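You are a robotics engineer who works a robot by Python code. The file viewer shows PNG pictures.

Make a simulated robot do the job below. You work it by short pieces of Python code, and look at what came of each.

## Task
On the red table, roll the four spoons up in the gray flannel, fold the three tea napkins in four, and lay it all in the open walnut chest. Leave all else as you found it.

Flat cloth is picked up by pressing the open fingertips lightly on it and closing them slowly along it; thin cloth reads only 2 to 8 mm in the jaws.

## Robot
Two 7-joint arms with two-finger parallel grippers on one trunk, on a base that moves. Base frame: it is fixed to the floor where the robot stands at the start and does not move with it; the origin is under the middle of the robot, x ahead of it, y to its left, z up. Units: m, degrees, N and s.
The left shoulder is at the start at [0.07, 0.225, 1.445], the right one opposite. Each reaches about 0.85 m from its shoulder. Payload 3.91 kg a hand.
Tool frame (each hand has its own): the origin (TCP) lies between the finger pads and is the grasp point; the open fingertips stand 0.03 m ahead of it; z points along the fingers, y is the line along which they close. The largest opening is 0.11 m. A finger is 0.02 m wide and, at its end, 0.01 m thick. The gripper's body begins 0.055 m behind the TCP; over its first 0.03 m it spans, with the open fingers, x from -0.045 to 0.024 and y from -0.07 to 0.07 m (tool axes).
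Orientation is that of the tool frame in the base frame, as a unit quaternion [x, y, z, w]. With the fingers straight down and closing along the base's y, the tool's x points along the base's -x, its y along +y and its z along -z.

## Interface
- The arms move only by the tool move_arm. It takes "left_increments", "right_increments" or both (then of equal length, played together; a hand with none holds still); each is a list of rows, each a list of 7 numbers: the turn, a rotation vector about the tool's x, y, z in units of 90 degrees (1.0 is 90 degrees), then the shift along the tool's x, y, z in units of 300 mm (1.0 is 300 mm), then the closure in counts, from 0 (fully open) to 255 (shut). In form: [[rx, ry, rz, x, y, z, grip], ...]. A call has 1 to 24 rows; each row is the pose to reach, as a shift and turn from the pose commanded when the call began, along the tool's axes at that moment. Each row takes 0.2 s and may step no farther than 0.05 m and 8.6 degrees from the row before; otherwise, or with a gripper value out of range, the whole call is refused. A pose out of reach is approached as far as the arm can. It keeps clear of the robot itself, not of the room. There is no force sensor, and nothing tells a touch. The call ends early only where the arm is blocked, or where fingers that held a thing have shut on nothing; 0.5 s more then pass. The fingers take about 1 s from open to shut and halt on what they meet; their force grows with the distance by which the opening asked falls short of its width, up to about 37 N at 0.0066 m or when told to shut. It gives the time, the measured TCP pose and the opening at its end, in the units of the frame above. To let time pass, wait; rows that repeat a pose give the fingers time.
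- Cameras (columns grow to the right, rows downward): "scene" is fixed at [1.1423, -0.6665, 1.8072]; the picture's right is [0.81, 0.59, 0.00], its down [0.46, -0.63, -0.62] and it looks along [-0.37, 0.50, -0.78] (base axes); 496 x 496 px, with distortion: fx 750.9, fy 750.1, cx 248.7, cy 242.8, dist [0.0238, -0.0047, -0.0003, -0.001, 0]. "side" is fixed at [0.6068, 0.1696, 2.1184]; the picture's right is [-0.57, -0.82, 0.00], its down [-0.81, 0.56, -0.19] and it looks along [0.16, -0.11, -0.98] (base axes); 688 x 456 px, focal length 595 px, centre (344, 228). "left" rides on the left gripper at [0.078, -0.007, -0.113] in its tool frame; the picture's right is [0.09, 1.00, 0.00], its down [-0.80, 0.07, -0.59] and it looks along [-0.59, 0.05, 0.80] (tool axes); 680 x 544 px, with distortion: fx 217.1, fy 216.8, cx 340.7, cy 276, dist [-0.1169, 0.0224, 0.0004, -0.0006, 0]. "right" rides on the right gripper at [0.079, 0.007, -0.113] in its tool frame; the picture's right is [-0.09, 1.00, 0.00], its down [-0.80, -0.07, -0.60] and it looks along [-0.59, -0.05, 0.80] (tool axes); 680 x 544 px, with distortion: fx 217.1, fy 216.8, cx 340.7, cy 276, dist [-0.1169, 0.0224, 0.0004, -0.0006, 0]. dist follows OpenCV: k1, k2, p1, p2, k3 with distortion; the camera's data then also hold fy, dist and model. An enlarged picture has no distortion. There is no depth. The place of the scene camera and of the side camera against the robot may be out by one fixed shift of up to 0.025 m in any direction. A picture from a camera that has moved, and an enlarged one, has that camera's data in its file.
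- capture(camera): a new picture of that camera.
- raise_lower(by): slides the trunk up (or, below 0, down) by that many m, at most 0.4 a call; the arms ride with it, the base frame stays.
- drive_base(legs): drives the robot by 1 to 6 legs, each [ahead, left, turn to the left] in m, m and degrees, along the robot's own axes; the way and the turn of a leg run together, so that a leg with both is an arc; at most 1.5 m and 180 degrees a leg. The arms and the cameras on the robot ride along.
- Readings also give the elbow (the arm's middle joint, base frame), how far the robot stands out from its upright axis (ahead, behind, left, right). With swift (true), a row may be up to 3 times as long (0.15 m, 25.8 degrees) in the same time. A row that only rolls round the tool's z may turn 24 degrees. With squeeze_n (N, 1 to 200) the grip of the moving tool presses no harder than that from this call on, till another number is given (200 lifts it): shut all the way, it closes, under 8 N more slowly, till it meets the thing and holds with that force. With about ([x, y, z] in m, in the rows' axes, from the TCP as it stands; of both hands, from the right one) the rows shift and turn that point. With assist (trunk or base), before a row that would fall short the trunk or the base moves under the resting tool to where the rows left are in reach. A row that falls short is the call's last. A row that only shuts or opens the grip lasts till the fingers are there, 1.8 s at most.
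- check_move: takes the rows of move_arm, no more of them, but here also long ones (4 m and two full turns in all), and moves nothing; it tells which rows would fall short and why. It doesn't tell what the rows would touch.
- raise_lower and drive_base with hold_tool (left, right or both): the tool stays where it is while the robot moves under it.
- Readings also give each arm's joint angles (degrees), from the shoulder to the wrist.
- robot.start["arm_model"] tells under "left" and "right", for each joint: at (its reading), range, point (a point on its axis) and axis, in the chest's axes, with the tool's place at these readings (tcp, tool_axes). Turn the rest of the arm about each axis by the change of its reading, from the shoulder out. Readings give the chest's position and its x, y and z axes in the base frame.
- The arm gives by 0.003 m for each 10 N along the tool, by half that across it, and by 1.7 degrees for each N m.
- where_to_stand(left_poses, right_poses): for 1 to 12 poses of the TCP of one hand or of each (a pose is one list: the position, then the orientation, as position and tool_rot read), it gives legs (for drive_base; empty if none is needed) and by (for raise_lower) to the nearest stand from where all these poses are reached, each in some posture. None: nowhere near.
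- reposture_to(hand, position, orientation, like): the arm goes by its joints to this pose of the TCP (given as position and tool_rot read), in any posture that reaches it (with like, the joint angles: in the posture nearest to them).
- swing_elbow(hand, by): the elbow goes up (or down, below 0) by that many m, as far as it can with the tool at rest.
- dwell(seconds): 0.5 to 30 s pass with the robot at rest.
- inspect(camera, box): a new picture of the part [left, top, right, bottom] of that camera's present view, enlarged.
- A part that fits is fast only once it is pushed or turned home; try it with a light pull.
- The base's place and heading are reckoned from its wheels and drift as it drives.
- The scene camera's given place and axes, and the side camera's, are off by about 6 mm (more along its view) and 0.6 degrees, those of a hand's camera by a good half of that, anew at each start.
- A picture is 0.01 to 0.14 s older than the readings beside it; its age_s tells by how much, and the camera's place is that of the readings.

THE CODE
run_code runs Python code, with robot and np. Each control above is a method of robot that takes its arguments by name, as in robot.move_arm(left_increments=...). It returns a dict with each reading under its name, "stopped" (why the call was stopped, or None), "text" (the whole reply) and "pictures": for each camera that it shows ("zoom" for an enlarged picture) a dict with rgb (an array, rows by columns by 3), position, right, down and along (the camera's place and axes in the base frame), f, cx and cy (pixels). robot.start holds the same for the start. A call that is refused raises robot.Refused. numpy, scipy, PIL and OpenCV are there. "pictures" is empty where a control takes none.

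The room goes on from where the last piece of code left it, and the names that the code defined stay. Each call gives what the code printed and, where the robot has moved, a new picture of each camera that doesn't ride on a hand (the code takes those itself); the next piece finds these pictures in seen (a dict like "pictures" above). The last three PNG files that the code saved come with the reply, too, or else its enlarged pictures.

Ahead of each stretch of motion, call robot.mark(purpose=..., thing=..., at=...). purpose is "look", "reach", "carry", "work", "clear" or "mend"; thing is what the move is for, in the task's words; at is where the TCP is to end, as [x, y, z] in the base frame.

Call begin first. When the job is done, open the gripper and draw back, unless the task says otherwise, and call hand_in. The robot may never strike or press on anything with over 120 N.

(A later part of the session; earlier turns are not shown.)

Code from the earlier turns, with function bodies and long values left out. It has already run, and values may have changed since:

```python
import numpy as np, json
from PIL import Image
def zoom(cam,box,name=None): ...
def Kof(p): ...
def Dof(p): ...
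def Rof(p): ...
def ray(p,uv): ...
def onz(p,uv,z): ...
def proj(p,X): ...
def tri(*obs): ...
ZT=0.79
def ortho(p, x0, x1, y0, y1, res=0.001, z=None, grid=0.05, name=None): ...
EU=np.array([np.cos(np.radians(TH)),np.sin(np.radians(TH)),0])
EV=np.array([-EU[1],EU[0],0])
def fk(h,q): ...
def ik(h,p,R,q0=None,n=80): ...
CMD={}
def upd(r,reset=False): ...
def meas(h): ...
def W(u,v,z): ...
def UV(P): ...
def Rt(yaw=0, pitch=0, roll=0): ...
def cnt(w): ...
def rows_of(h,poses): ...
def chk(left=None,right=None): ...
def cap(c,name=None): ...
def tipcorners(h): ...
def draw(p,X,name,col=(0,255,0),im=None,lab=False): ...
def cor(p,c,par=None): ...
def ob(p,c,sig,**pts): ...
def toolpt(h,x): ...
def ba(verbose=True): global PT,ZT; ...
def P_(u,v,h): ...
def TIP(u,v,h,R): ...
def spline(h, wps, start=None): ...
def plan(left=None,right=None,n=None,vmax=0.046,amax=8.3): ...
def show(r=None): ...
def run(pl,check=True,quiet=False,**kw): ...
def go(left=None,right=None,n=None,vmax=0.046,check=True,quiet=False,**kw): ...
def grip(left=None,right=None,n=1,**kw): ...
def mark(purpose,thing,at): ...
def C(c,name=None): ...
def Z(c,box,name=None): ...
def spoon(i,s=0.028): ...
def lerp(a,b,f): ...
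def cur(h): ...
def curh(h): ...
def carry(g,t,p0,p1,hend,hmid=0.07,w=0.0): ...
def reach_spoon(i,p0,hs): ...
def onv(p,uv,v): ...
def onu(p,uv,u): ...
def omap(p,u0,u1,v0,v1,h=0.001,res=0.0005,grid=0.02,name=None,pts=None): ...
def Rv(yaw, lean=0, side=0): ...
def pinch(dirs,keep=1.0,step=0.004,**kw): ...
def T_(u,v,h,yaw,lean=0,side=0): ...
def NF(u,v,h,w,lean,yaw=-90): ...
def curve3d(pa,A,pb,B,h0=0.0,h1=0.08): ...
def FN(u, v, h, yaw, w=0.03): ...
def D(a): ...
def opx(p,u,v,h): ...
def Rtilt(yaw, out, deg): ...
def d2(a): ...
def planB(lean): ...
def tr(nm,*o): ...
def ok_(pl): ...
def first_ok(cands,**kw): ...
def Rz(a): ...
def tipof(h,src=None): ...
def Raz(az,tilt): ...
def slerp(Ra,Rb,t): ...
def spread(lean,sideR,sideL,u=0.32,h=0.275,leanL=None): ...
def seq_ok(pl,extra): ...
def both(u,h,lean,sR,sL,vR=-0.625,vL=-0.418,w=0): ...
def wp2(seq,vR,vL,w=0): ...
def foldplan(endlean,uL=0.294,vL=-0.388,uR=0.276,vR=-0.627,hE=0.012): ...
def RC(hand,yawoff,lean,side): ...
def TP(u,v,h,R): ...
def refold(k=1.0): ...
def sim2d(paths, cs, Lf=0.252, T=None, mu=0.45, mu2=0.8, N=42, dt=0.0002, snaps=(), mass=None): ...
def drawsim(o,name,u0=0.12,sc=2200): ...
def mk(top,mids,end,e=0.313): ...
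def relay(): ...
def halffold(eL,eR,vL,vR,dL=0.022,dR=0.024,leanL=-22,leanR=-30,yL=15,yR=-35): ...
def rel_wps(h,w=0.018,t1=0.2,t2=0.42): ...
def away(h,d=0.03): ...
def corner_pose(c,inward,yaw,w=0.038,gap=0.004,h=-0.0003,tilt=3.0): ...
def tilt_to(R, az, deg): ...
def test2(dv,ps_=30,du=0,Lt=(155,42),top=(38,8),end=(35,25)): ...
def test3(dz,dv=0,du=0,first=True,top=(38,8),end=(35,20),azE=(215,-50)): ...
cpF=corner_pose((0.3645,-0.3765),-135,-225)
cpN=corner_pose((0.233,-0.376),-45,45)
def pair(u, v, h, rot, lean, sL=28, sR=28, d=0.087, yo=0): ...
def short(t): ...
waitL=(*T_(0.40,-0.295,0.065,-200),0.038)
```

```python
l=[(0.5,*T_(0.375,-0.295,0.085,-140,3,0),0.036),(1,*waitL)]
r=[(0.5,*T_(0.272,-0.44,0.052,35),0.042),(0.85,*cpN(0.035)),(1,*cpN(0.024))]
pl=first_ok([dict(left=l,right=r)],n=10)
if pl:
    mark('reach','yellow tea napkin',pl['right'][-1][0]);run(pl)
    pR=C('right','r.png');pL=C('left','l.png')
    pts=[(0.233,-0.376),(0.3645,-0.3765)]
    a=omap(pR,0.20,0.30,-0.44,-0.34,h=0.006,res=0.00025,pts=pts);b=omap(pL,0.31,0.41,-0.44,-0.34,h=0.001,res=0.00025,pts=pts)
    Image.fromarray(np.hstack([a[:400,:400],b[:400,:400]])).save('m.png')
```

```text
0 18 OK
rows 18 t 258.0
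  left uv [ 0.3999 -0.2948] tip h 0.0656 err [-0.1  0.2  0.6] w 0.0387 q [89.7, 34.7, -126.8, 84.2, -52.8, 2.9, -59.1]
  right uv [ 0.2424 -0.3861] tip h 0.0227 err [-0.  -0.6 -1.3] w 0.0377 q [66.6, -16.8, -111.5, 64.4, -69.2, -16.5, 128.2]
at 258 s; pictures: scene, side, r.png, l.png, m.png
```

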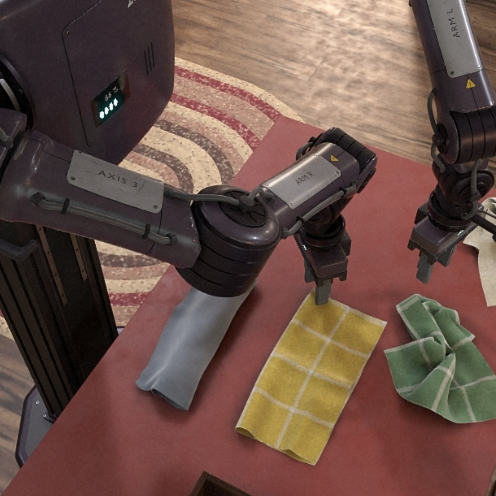

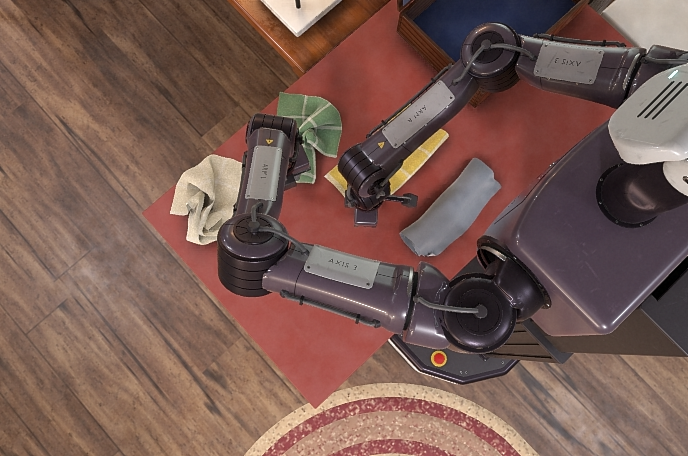

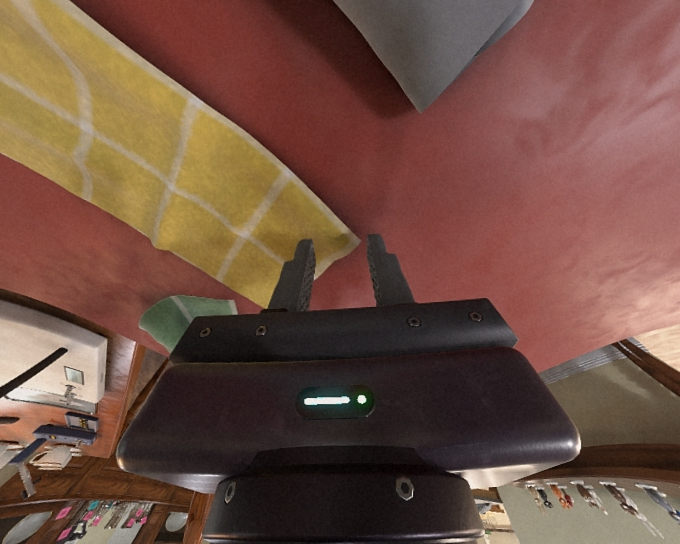

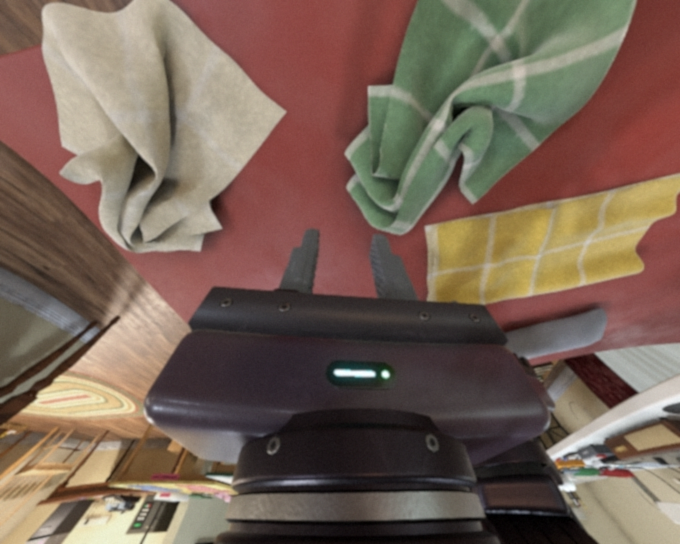

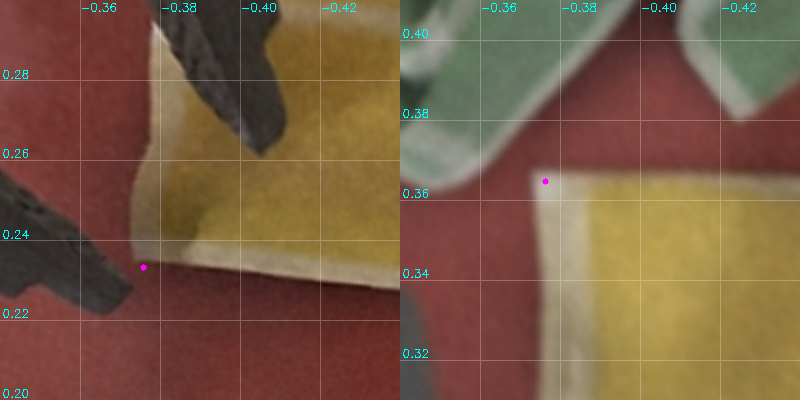

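```python
pGB=pL
cpN=corner_pose((0.2345,-0.3745),-45,45)
pl=plan(right=[(0.6,*cpN(0.008)),(1,*cpN())],n=3);mark('reach','yellow tea napkin',pl['right'][-1][0]);run(pl)
mark('work','yellow tea napkin',CMD['right'][0]);pinch({'right':D(-45)},keep=0.85)
zr=Z('right',[270,170,420,300],'zr.png')
zs=Z('scene',[290,270,440,420],'zs.png');zl=Z('left',[320,60,520,260],'zl.png')
```

```text
rows 3 t 259.4
  left uv [ 0.3997 -0.2952] tip h 0.0660 err [-0.3 -0.2  1. ] w 0.0387 q [89.6, 34.6, -126.8, 84.1, -52.8, 2.9, -59.1]
  right uv [ 0.2441 -0.3842] tip h 0.0010 err [ 0.1 -0.2  1.3] w 0.0375 q [57.4, -15.5, -103.0, 57.6, -70.6, -26.8, 117.9]
rows 10 t 262.1
  left uv [ 0.3996 -0.2946] tip h 0.0657 err [-0.4  0.3  0.7] w 0.0387 q [89.6, 34.6, -126.8, 84.0, -52.8, 3.0, -59.2]
  right uv [ 0.2526 -0.3927] tip h 0.0011 err [-1.8  1.2  1.4] w 0.0027 q [58.1, -13.8, -102.8, 58.7, -70.3, -26.6, 116.7]
at 262 s; pictures: scene, side, zr.png, zs.png, zl.png
```

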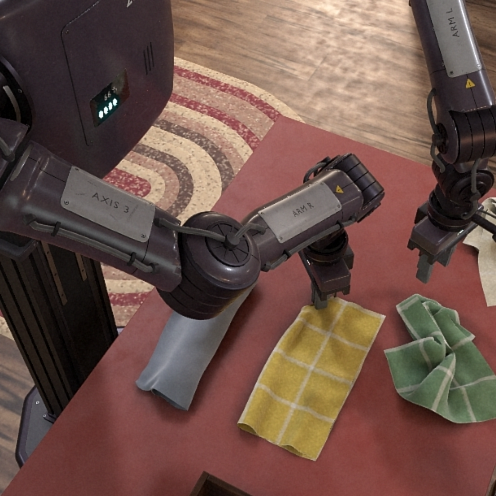

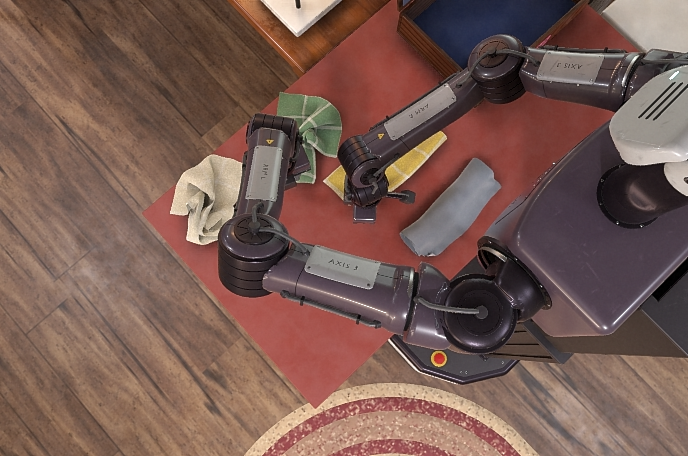

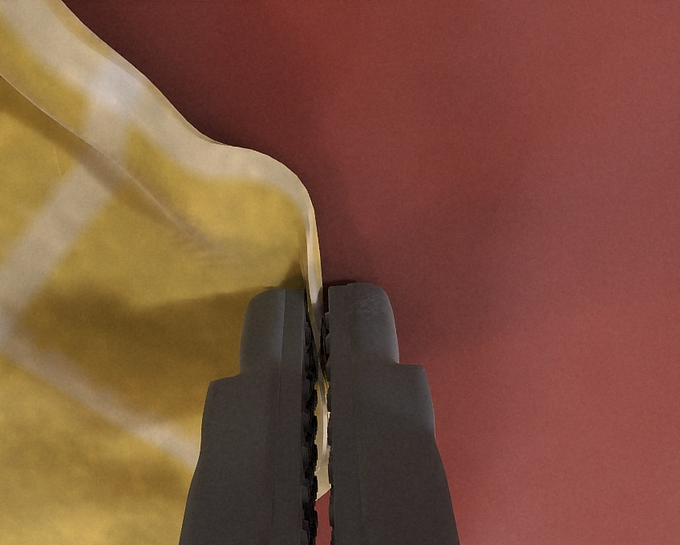

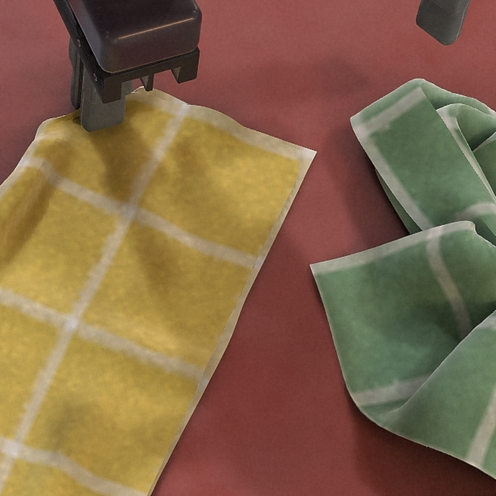

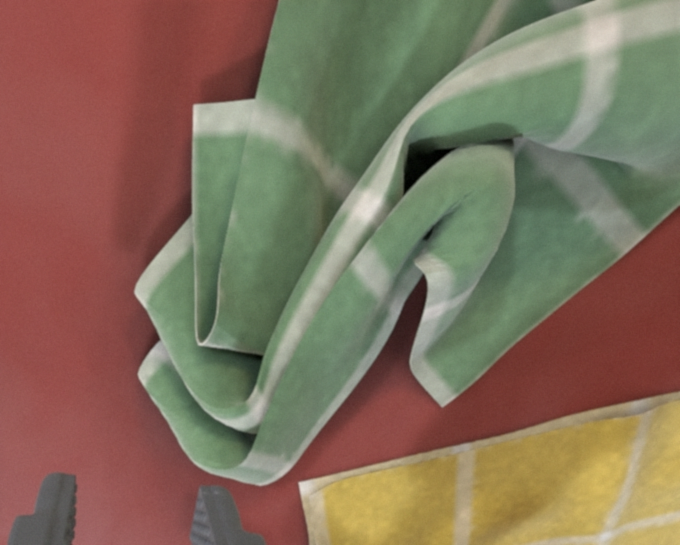

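```python
c=tr('far',(zl,(299,482)),(zs,(316,151)));tr('green lobe',(zl,(262,485)),(zs,(351,120)))
cpF=corner_pose(c[:2],-137,-227)
t0=tipof('right')
r=[(0.65,*TP(t0[0]+0.002,t0[1],0.016,tilt_to(Rt(38),198,40)),0),(1,*TP(t0[0]+0.002,t0[1],0.016,tilt_to(Rt(38),198,40)),0)]
l=[(0.4,*T_(0.39,-0.315,0.062,-208),0.038),(0.85,*cpF(0.042)),(1,*cpF(0.028))]
pl=first_ok([dict(left=l,right=r)],n=8)
if pl:
    mark('reach','yellow tea napkin',pl['left'][-1][0]);run(pl)
    pL=C('left','l.png');pR=C('right','r.png')
    b=omap(pL,0.31,0.41,-0.44,-0.33,h=0.001,res=0.00025,pts=[c[:2]],name='m.png')
```

```text
far [ 0.3591 -0.3635  0.0008] [0.0006, 0.0006]
green lobe [ 0.3682 -0.3453  0.0111] [0.0001, 0.0001]
0 10 OK
rows 10 t 264.5
  left uv [ 0.3494 -0.3723] tip h 0.0281 err [0.1 0.3 0.1] w 0.0387 q [82.5, 28.3, -123.5, 87.0, -52.0, -2.1, -78.0]
  right uv [ 0.2386 -0.402 ] tip h 0.0151 err [-0.2 -0.7 -0.8] w 0.0025 q [61.3, -5.6, -124.4, 87.7, -36.0, -64.9, 129.3]
at 264 s; pictures: scene, side, l.png, r.png, m.png
```

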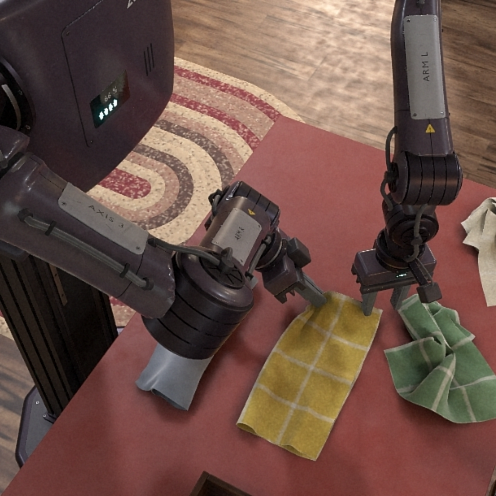

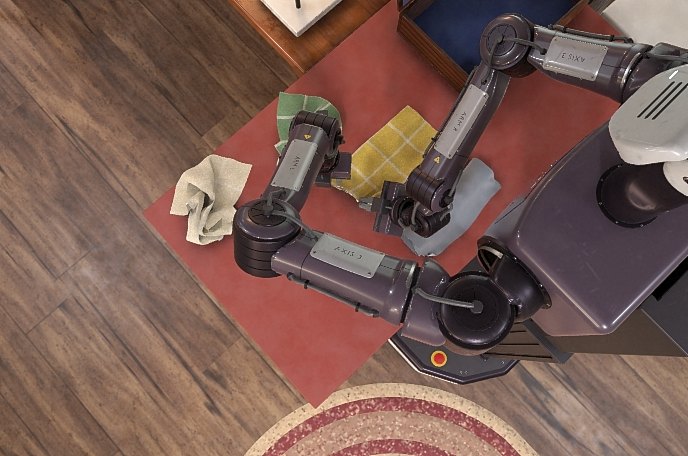

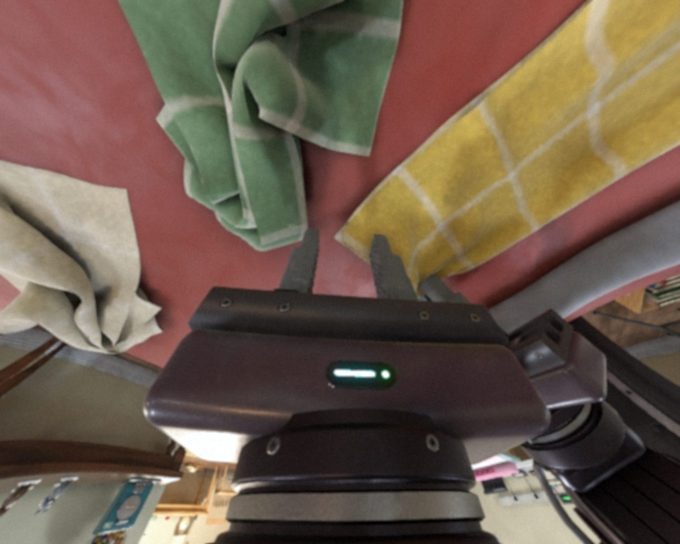

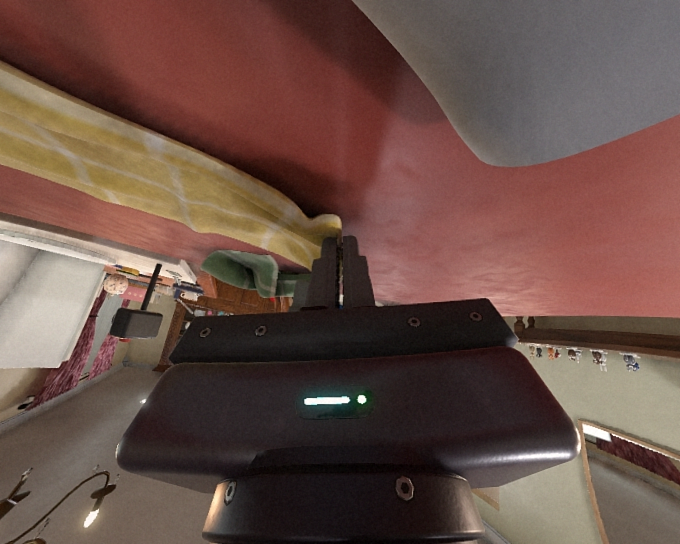

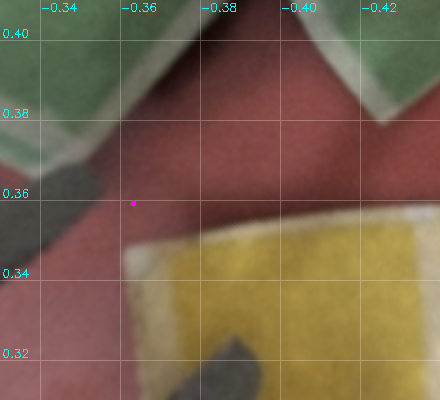

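```python
zs=Z('scene',[340,280,410,350],'zs.png');zl=Z('left',[300,195,400,275],'zl.png')
```

```text
at 264 s; pictures: zs.png, zl.png
```

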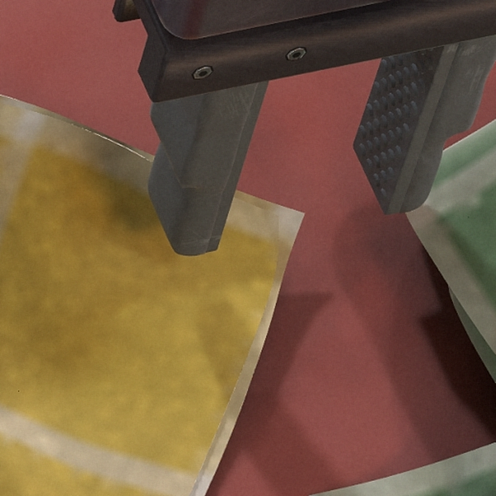

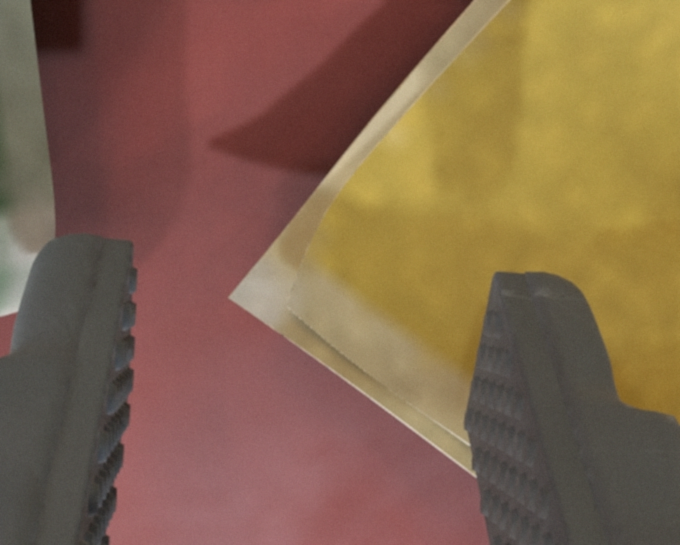

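```python
c=tr('far',(zl,(229,297)),(zs,(304,213)))
cpF=corner_pose(c[:2],-130,-220,w=0.039,gap=0.0045)
print(tipof('left',cpF()[:2]))
if c[2]<0.02 and abs(c[0]-0.355)<0.012:
    pl=plan(left=[(0.55,*cpF(0.014)),(1,*cpF())],n=4);mark('reach','yellow tea napkin',pl['left'][-1][0]);run(pl)
    zl=Z('left',[280,180,420,292],'zl0.png')
    mark('work','yellow tea napkin',CMD['left'][0]);pinch({'left':D(-130)},keep=0.85)
    zl=Z('left',[280,180,420,292],'zl.png');zs=Z('scene',[290,270,410,390],'zs.png')
```

```text
far [ 0.3527 -0.3653  0.0157] [0.0002, 0.0002]
[ 0.3431 -0.3768 -0.0003]
rows 4 t 265.6
  left uv [ 0.3443 -0.3755] tip h 0.0013 err [0.2 0.1 1.6] w 0.0387 q [78.1, 27.2, -122.7, 83.8, -50.0, -4.4, -72.7]
  right uv [ 0.2386 -0.4019] tip h 0.0147 err [-0.3 -0.6 -1.2] w 0.0025 q [61.3, -5.7, -124.5, 87.5, -35.9, -64.8, 129.3]
rows 10 t 267.9
  left uv [ 0.336  -0.3865] tip h 0.0015 err [1.4 0.7 1.8] w 0.002 q [77.6, 26.5, -122.1, 85.0, -50.4, -5.4, -71.0]
  right uv [ 0.2386 -0.4016] tip h 0.0146 err [-0.3 -0.3 -1.3] w 0.0025 q [61.3, -5.7, -124.5, 87.5, -35.9, -64.7, 129.2]
at 268 s; pictures: scene, side, zl0.png, zl.png, zs.png
```

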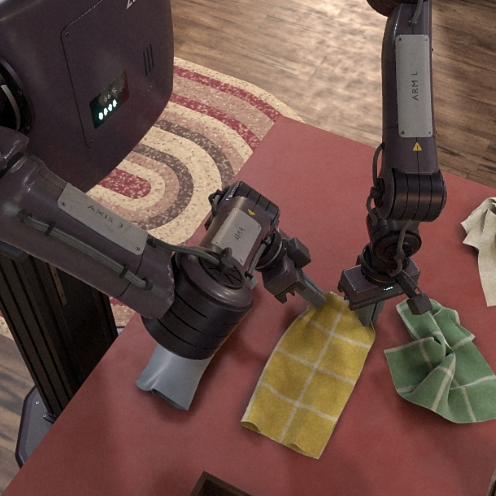

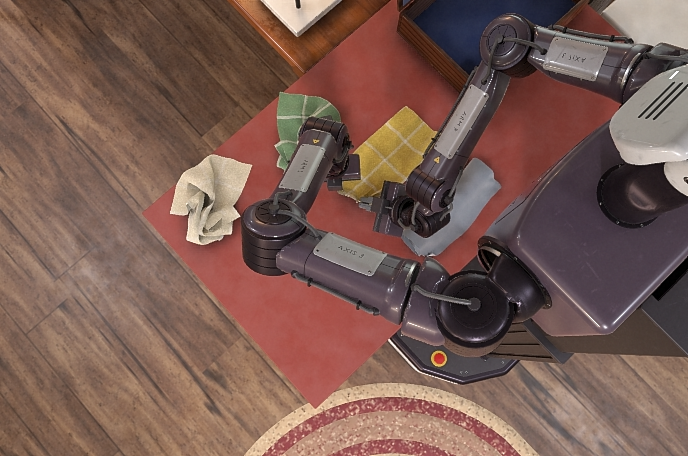

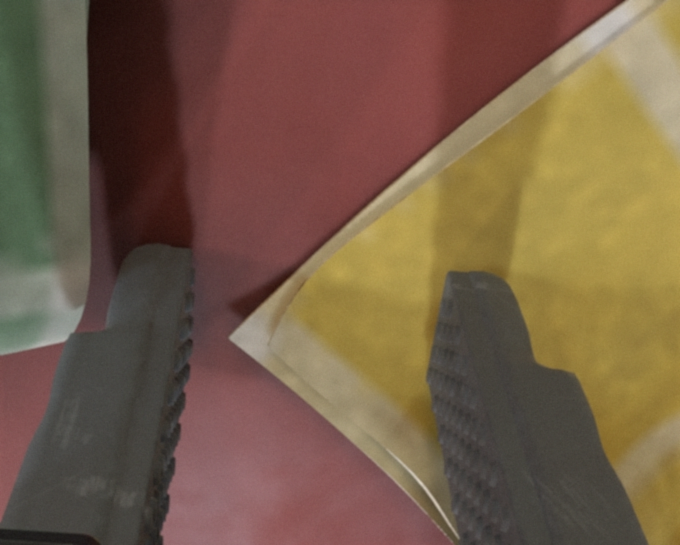

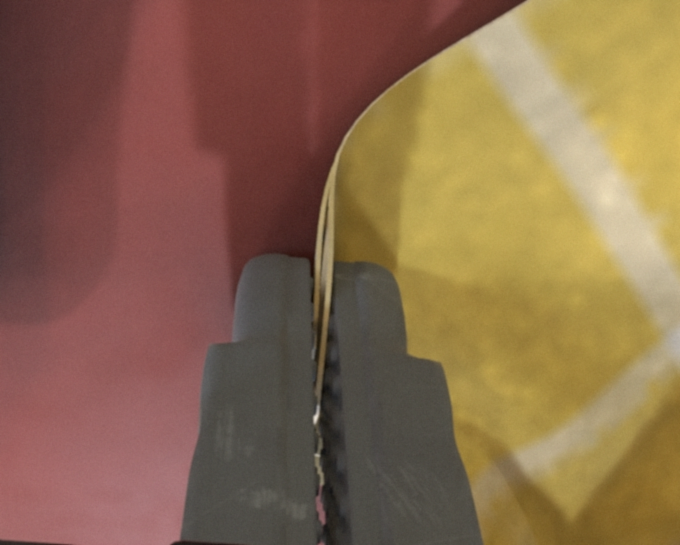

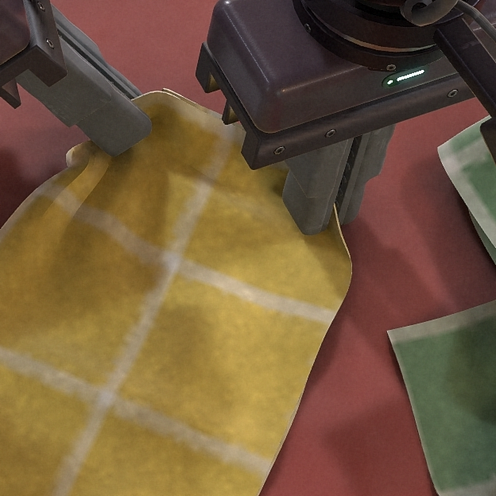

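```python
def pairs(seq):
    return dict(left=[(t,*p[0]) for t,p in seq],right=[(t,*p[1]) for t,p in seq])
seq=[(0.24,pair(0.30,-0.43,0.085,-76,0,8,40,d=0.085)),(0.48,pair(0.313,-0.495,0.16,-52,8,18,36,d=0.087)),(0.74,pair(0.345,-0.57,0.232,-23,20,25,31,d=0.088)),(1,pair(0.395,-0.618,0.268,0,26,d=0.088))]
pl=first_ok([pairs(seq)],n=14)
if pl:
    mark('work','yellow tea napkin',pl['right'][-1][0]);run(pl)
    pL=C('left','l.png');pR=C('right','r.png')
```

```text
0 33 OK
rows 33 t 276.3
  left uv [ 0.3832 -0.5601] tip h 0.2678 err [-0.2 -0.2 -0.2] w 0.0022 q [77.6, 33.1, -83.7, 111.3, -56.9, -24.6, 60.1]
  right uv [ 0.3839 -0.6759] tip h 0.2675 err [ 0.5  0.2 -0.5] w 0.0025 q [100.5, 66.8, -111.0, 121.6, -40.6, -4.0, 45.2]
at 277 s; pictures: scene, side, l.png, r.png
```

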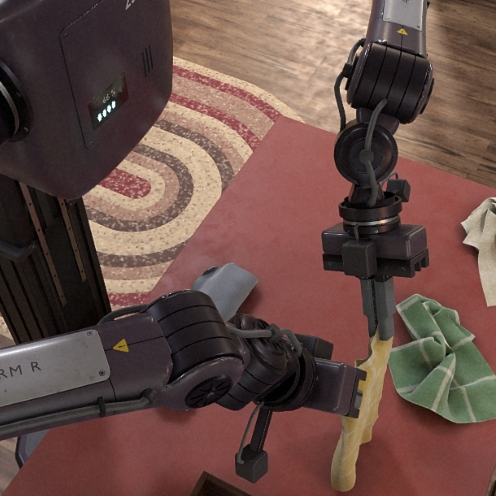

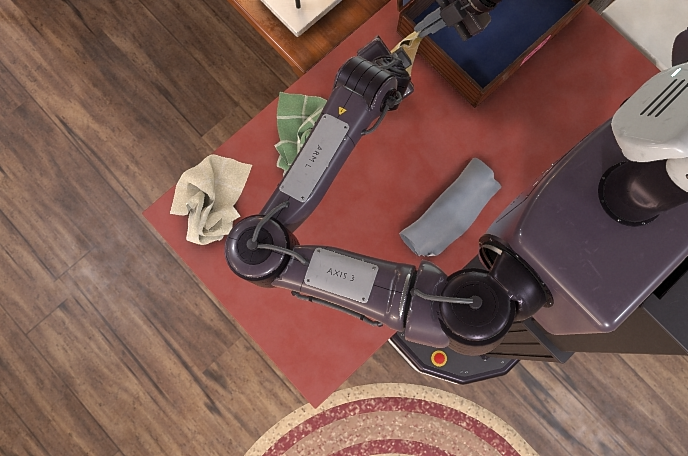

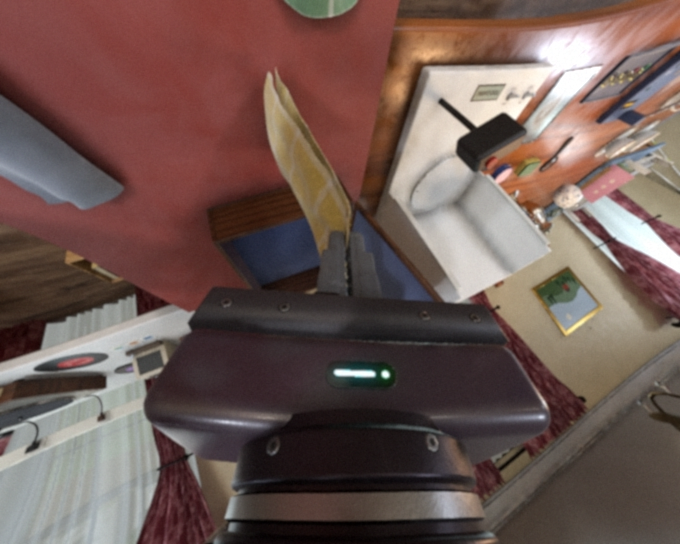

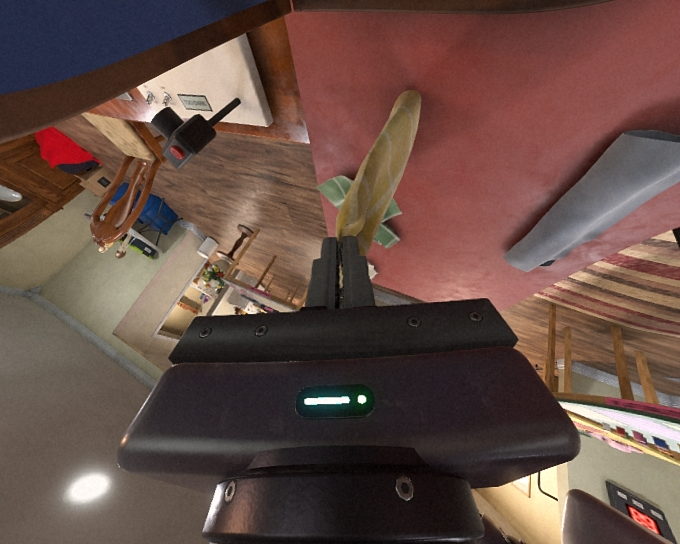

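```python
seq=[(0.25,pair(0.425,-0.618,0.24,0,26,d=0.088)),(0.5,pair(0.465,-0.618,0.198,0,25,d=0.088)),(0.76,pair(0.503,-0.618,0.156,0,23,d=0.088)),(1,pair(0.53,-0.618,0.118,0,22,d=0.088))]
pl=first_ok([pairs(seq)],n=11)
if pl:
    mark('work','yellow tea napkin',pl['right'][-1][0]);run(pl)
    pL=C('left','l.png');pR=C('right','r.png');ps=C('scene');pd=C('side')
```

```text
0 11 OK
rows 11 t 280.5
  left uv [ 0.5204 -0.5596] tip h 0.1184 err [0.3 0.3 0.4] w 0.0022 q [68.8, 16.7, -91.3, 64.2, -39.0, -7.6, 32.9]
  right uv [ 0.5209 -0.6767] tip h 0.1170 err [ 0.9 -0.4 -1. ] w 0.0025 q [81.6, 38.9, -113.7, 74.8, -26.2, 10.4, 35.2]
at 281 s; pictures: scene, side, l.png, r.png
```

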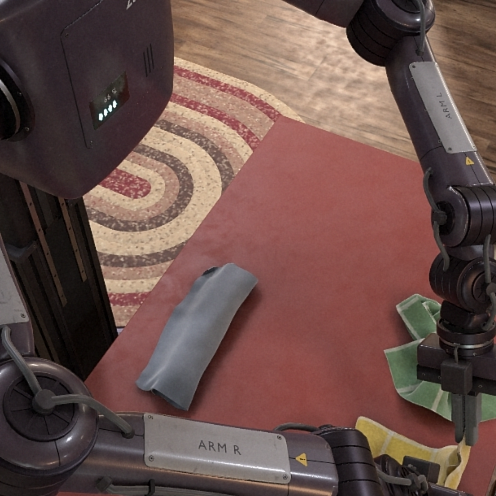

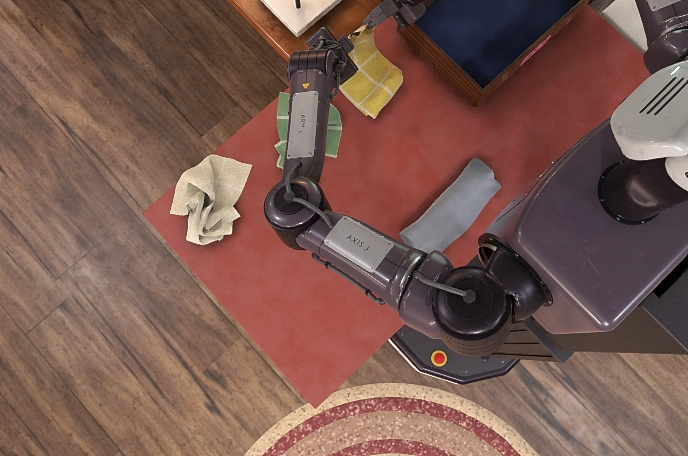

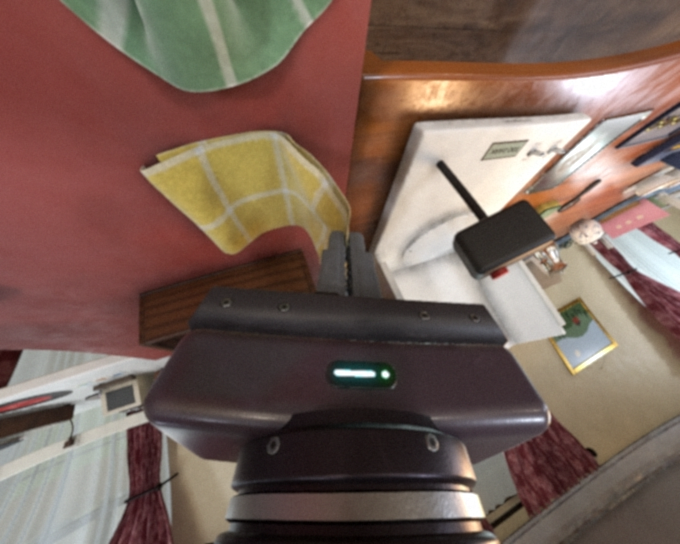

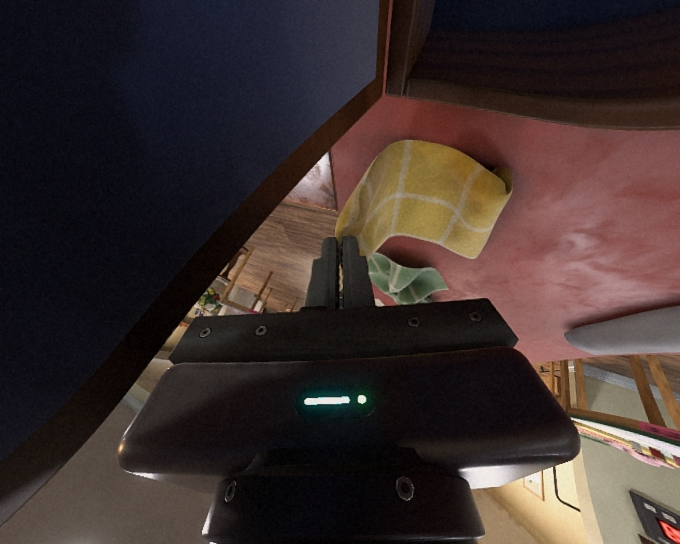

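```python
zd=Z('side',[330,20,430,125],'zd.png');zr=Z('right',[350,120,530,270],'zr.png');zl=Z('left',[120,110,360,280],'zl.png')
print('cam R',UV(pR['position']));print(PT)
```

```text
cam R [ 0.4913 -0.7992  0.9977]
{'B1': array([1.0537, 0.1031, 0.8013]), 'CB': array([ 0.8751, -0.4097,  0.7998]), 'CR': array([ 0.8736, -0.4076,  0.8834]), 'FA': array([ 0.6097, -0.0759,  0.8016]), 'FB': array([ 0.9096, -0.0379,  0.8015]), 'FC': array([ 0.9453, -0.2982,  0.8013]), 'FD': array([ 0.645 , -0.3351,  0.8013]), 'G1': array([ 0.9579, -0.0673,  0.8013]), 'M1': array([0.8656, 0.3043, 0.805 ]), 'M2': array([0.8177, 0.1801, 0.8034]), 'M3o': array([0.6894, 0.0046, 0.8029]), 'M4': array([ 0.5965, -0.0032,  0.8026]), 'N1': array([0.754 , 0.2788, 0.8078]), 'N2': array([0.7028, 0.1838, 0.8071]), 'N3o': array([0.7961, 0.048 , 0.8082]), 'N4': array([0.5832, 0.1097, 0.8078]), 'T0': array([0.5195, 0.2862, 0.7997]), 'T1': array([1.0989, 0.3733, 0.7999]), 'T2': array([ 0.6891, -0.8343,  0.7999])}
at 281 s; pictures: zd.png, zr.png, zl.png
```

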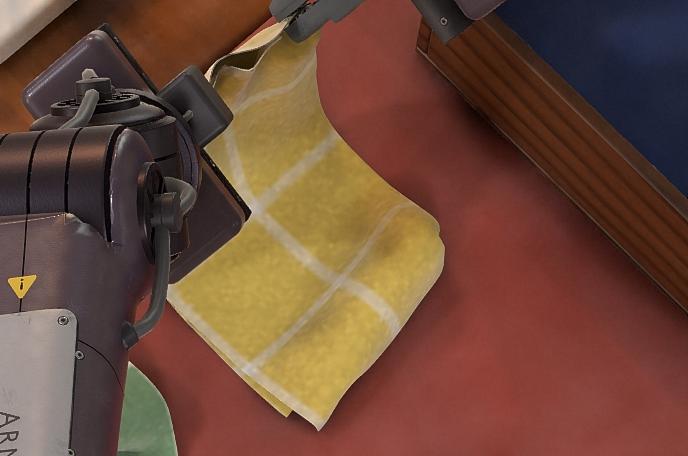

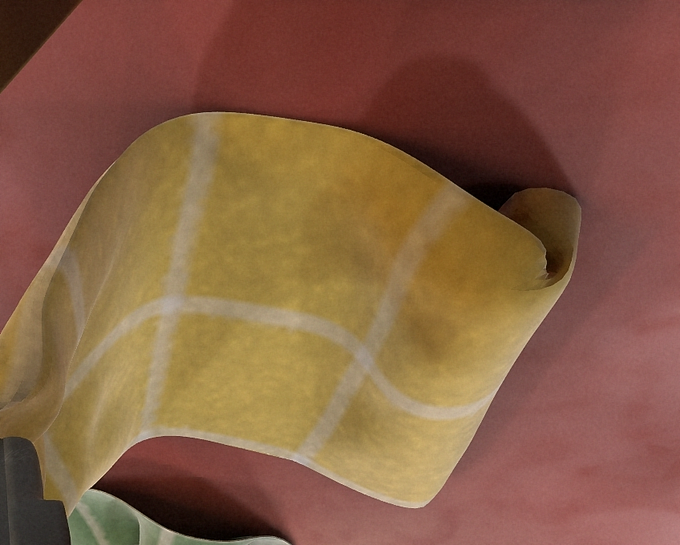

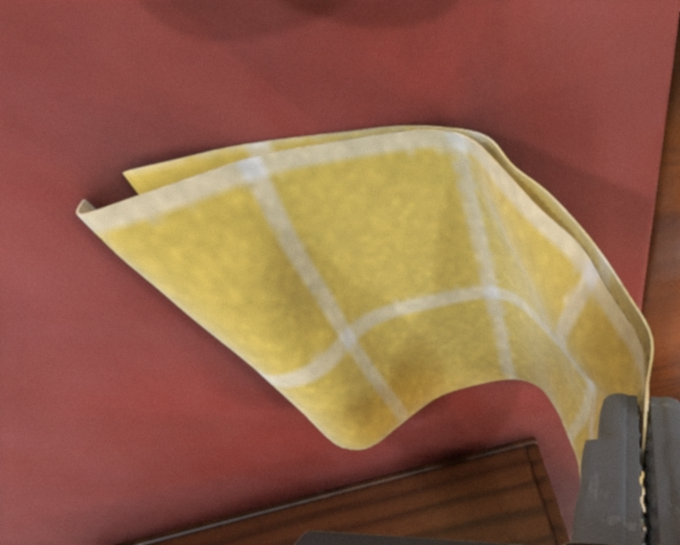

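```python
def mkp(pts,dt=0.5,wait=0.4):
    return [[i*dt,*p] for i,p in enumerate(pts)]+[[(len(pts)-1)*dt+wait,*pts[-1]]]
A=mkp([(0.395,0.268,26),(0.425,0.24,26),(0.465,0.198,25),(0.503,0.156,23),(0.53,0.118,22)])
B=mkp([(0.35,0.254,26),(0.395,0.244,26),(0.44,0.23,25),(0.472,0.197,24),(0.497,0.157,23),(0.515,0.118,22)])
o=sim2d([A,A,A,B,B,B],[0.013,0.025,0.04]*2,Lf=0.247,snaps=(0.7,1.1,1.6));drawsim(o,'sim.png',u0=0.32)
print([round(o[-1][b,0,0],3) for b in range(6)])
```

```text
[np.float64(0.404), np.float64(0.406), np.float64(0.411), np.float64(0.391), np.float64(0.384), np.float64(0.376)]
at 281 s; pictures: sim.png
```

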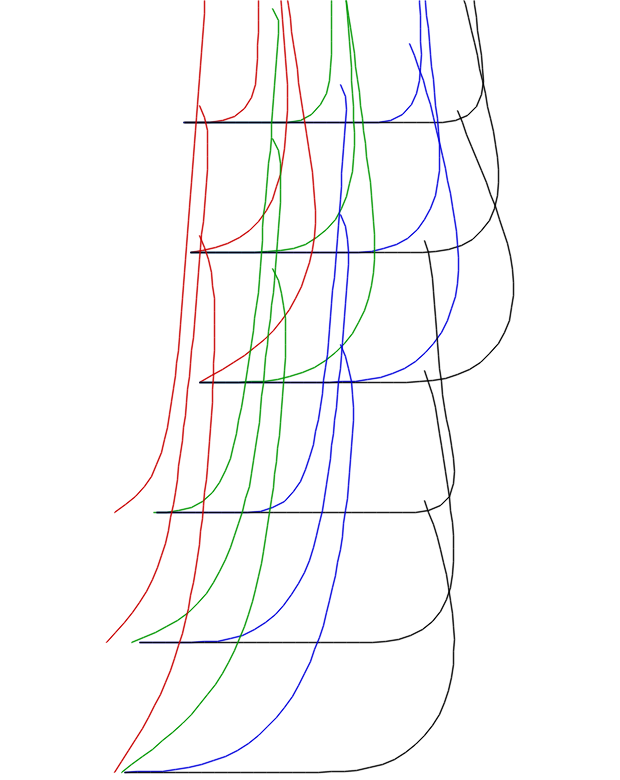

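```python
V2=-0.614
seq=[(0.22,pair(0.475,V2,0.195,0,24,d=0.088)),(0.42,pair(0.405,V2,0.26,0,26,d=0.088)),(0.6,pair(0.35,V2,0.256,0,26,d=0.088)),(0.8,pair(0.395,V2,0.244,0,26,d=0.088)),(1,pair(0.44,V2,0.229,0,25,d=0.088))]
pl=first_ok([pairs(seq)],n=16)
if pl:
    mark('mend','yellow tea napkin',pl['right'][-1][0]);run(pl)
    pL=C('left','l.png');pR=C('right','r.png')
```

```text
0 16 OK
rows 16 t 284.2
  left uv [ 0.4275 -0.555 ] tip h 0.2291 err [-1.4  0.7 -0.1] w 0.0022 q [73.8, 31.7, -85.0, 100.5, -50.3, -21.4, 49.4]
  right uv [ 0.4287 -0.6723] tip h 0.2277 err [-0.1 -0.3 -1.4] w 0.0025 q [95.1, 58.7, -112.3, 109.4, -35.1, -1.6, 41.2]
at 285 s; pictures: scene, side, l.png, r.png
```

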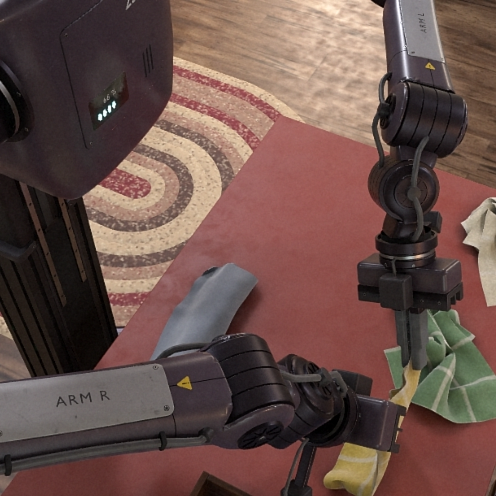

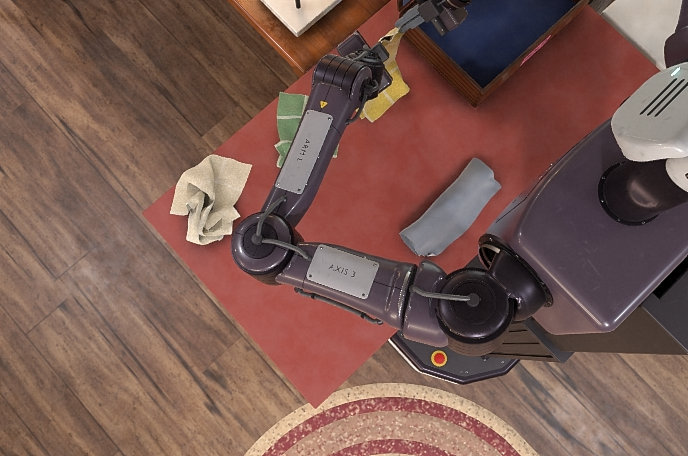

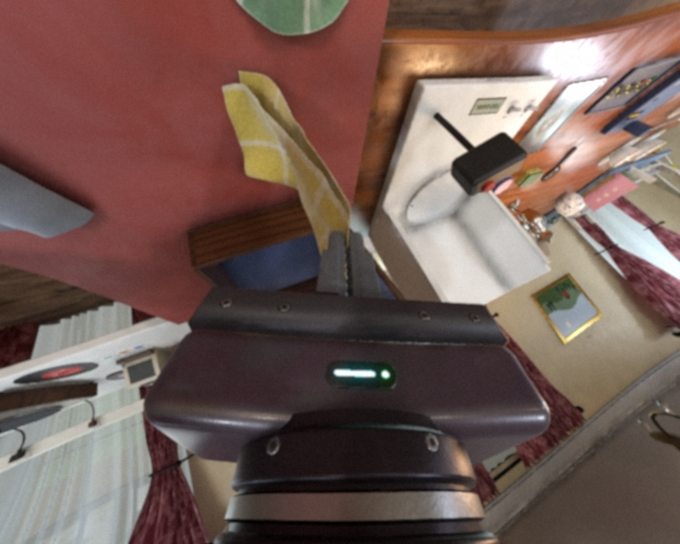

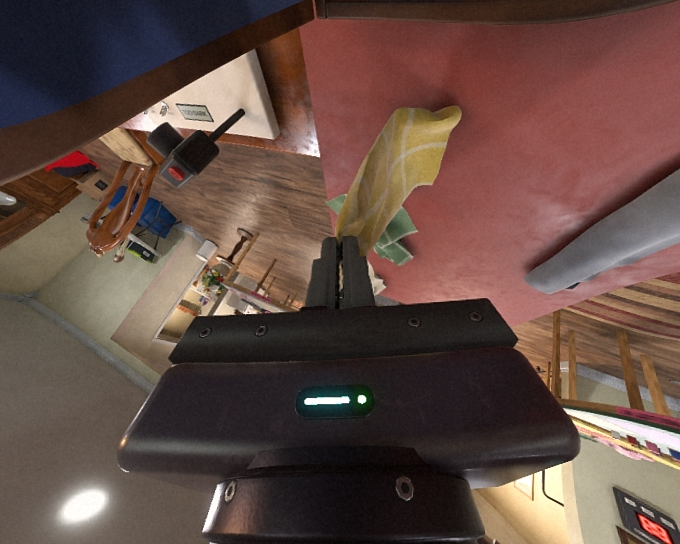

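```python
seq=[(0.36,pair(0.472,V2,0.197,0,24,d=0.088)),(0.7,pair(0.497,V2,0.157,0,24,d=0.088)),(1,pair(0.513,V2,0.118,0,24,d=0.088))]
pl=first_ok([pairs(seq)],n=7)
if pl:
    mark('work','yellow tea napkin',pl['right'][-1][0]);run(pl)
    pL=C('left');pR=C('right');zd=Z('side',[330,25,430,130],'zd.png');zr=Z('right',[350,100,530,270],'zr.png');zl=Z('left',[120,100,360,280],'zl.png')
```

```text
0 7 OK
rows 7 t 287.1
  left uv [ 0.5015 -0.5558] tip h 0.1186 err [-0.7 -0.   0.6] w 0.0022 q [67.4, 20.7, -91.0, 71.9, -37.1, -12.1, 33.3]
  right uv [ 0.5025 -0.6724] tip h 0.1168 err [ 0.3 -0.3 -1.2] w 0.0025 q [81.9, 42.0, -114.8, 81.0, -23.6, 6.3, 35.1]
at 287 s; pictures: scene, side, zd.png, zr.png, zl.png
```

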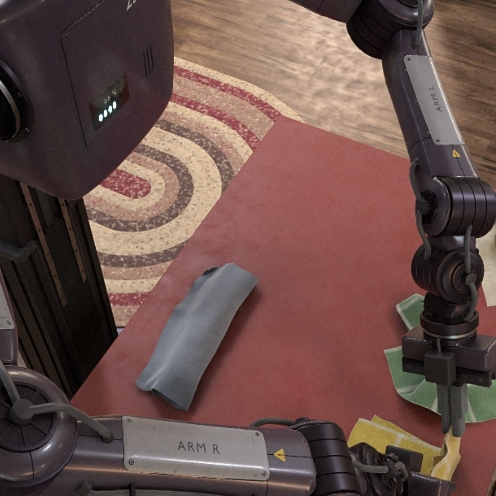

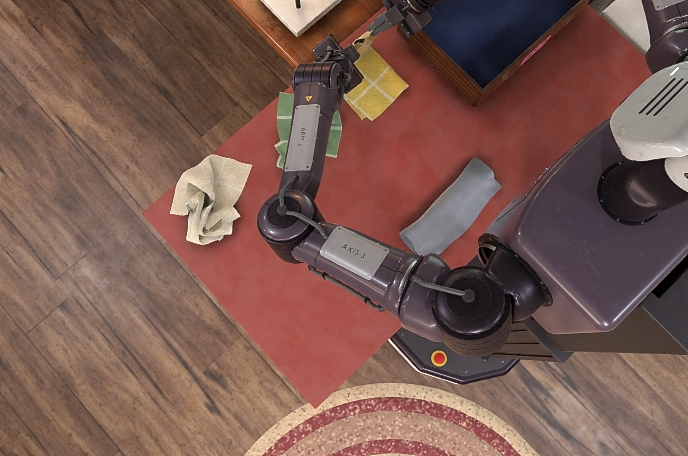

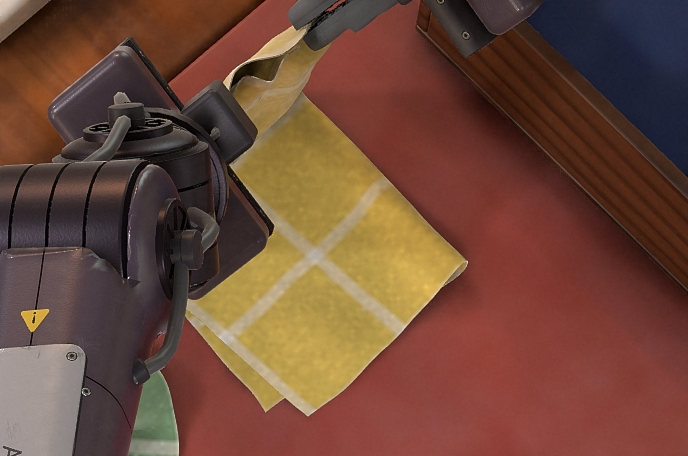

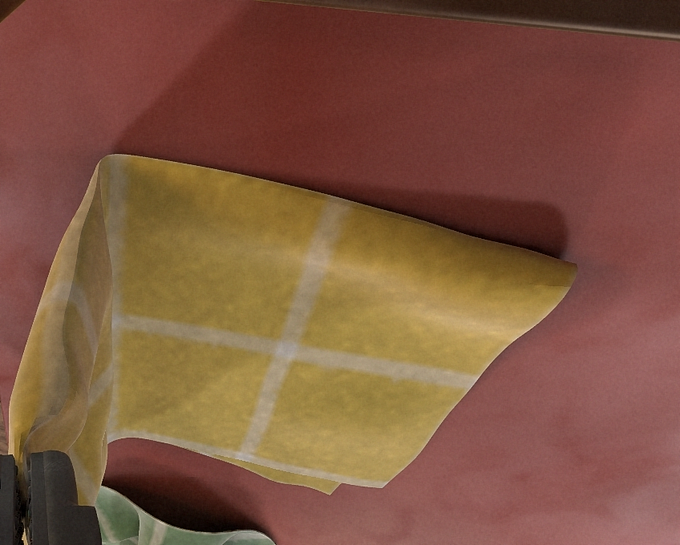

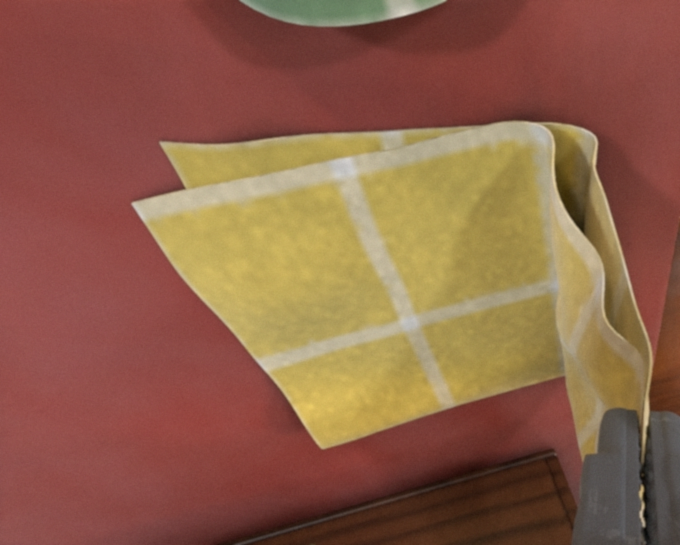

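```python
A1=tr('low layer corner',(zd,(265,412)),(zl,(160,142)),(zr,(331,494)))
A2=tr('up layer corner',(zd,(308,417)),(zl,(131,203)),(zr,(383,488)))
A3=tr('spine corner',(zd,(467,262)),(zl,(322,448)),(zr,(576,265)))
print(UV(onz(zl,(545,135),ZT+0.008)),UV(onz(zr,(115,156),ZT+0.005)))
a=omap(zd,0.35,0.56,-0.72,-0.51,h=0.002,res=0.0004,name='m.png')
```

```text
low layer corner [ 0.4066 -0.5322  0.0007] [0.0006, 0.0005, 0.0007]
up layer corner [ 0.3888 -0.5474  0.0008] [0.0005, 0.0006, 0.0007]
spine corner [ 0.3921 -0.671   0.0097] [0.0018, 0.0015, 0.0012]
[ 0.5198 -0.5413  0.8079] [ 0.5265 -0.6784  0.8049]
at 287 s; pictures: m.png
```

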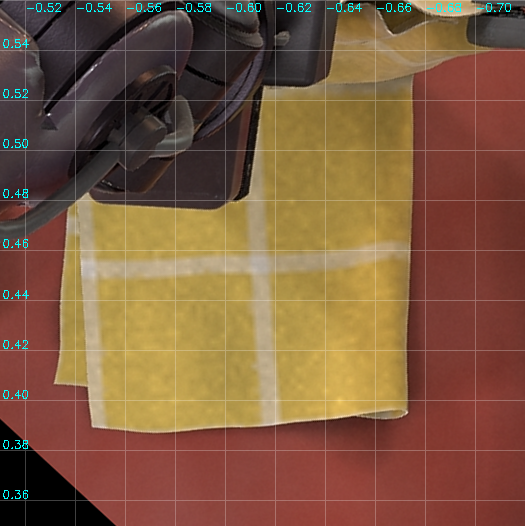

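```python
def hand_pts(p,R,w):
    g=np.linspace;P=[]
    def box(x,y,z,n=(3,5,3)): P.extend(np.stack(np.meshgrid(g(*x,n[0]),g(*y,n[1]),g(*z,n[2])),-1).reshape(-1,3))
    for s in(1,-1):
        box((-0.01,0.01),(s*w/2,s*(w/2+0.01)),(0.01,0.03),(2,2,2));box((-0.01,0.01),(s*w/2,s*(w/2+0.017)),(-0.055,0.01),(2,2,6))
    box((-0.045,0.024),(-0.07,0.07),(-0.085,-0.055),(6,11,4));box((-0.045,0.03),(-0.062,0.062),(-0.12,-0.085),(5,9,3))
    box((0.062,0.105),(-0.025,0.025),(-0.145,-0.098),(4,4,4))
    for z in g(-0.25,-0.12,8): P.extend([[0.047*np.cos(a),0.047*np.sin(a),z] for a in g(0,6.28,12,endpoint=False)])
    X=np.array(P)@R.T+p;Q=np.c_[(X-W(0,0,0))@EU,(X-W(0,0,0))@EV,X[:,2]-ZT];return Q
CHB={'left wall':[(0.246,0.517),(-0.761,-0.749),(0,0.083)],'near wall':[(0.246,0.258),(-1.135,-0.749),(0,0.083)],'right wall':[(0.246,0.517),(-1.135,-1.123),(0,0.083)],'far wall':[(0.505,0.517),(-1.135,-0.749),(0,0.083)],'lid':[(0.515,0.56),(-1.135,-0.749),(0.083,0.36)]}
def clear(pl,boxes=CHB):
    out={}
    for h,o in pl.items():
        for i,(p,R,w) in enumerate(o):
            Q=hand_pts(p,R,w)
            for nm,b in boxes.items():
                b=np.array(b);d=np.linalg.norm(np.maximum(0,np.maximum(b[:,0]-Q,Q-b[:,1])),axis=1).min()
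                if d<out.get((h,nm),(0.05,))[0]: out[(h,nm)]=(round(float(d),4),i)
    return out
print(clear({'right':[(*CMD['right'],0)]}))
def fold2(e,vc,sg=1,le=27,se=20,yo=22,d=0.087,dE=0.024):
    a=tipof('left');b=tipof('right');v0=(a[1]+b[1])/2
    S=[(0.18,0.121,0.102,0.15),(0.38,0.103,0.077,0.38),(0.6,0.075,0.047,0.62),(0.82,0.047,0.025,0.87),(1,dE,0.013,1)]
    return pairs([(t,pair(e+sg*x,lerp(v0,vc,g),h,0,lerp(24,le,g),lerp(28,se,g),lerp(28,se,g),d=d,yo=yo*g)) for t,x,h,g in S])
for kw in[{},dict(se=16,yo=25),dict(se=22,yo=15)]:
    pl=plan(**fold2(0.392,-0.6075,**kw),n=11);print(kw,ok_(pl),clear(pl))
```

```text
{('right', 'lid'): (0.0, 0)}
{} OK {('right', 'lid'): (0.0, 0), ('right', 'left wall'): (0.0, 9), ('right', 'far wall'): (0.0408, 7)}
{'se': 16, 'yo': 25} OK {('right', 'lid'): (0.0, 0), ('right', 'left wall'): (0.0002, 10), ('right', 'far wall'): (0.0461, 7)}
{'se': 22, 'yo': 15} OK {('right', 'lid'): (0.0, 0), ('right', 'left wall'): (0.0013, 10), ('right', 'far wall'): (0.0462, 7)}
at 287 s; pictures: scene, side
```

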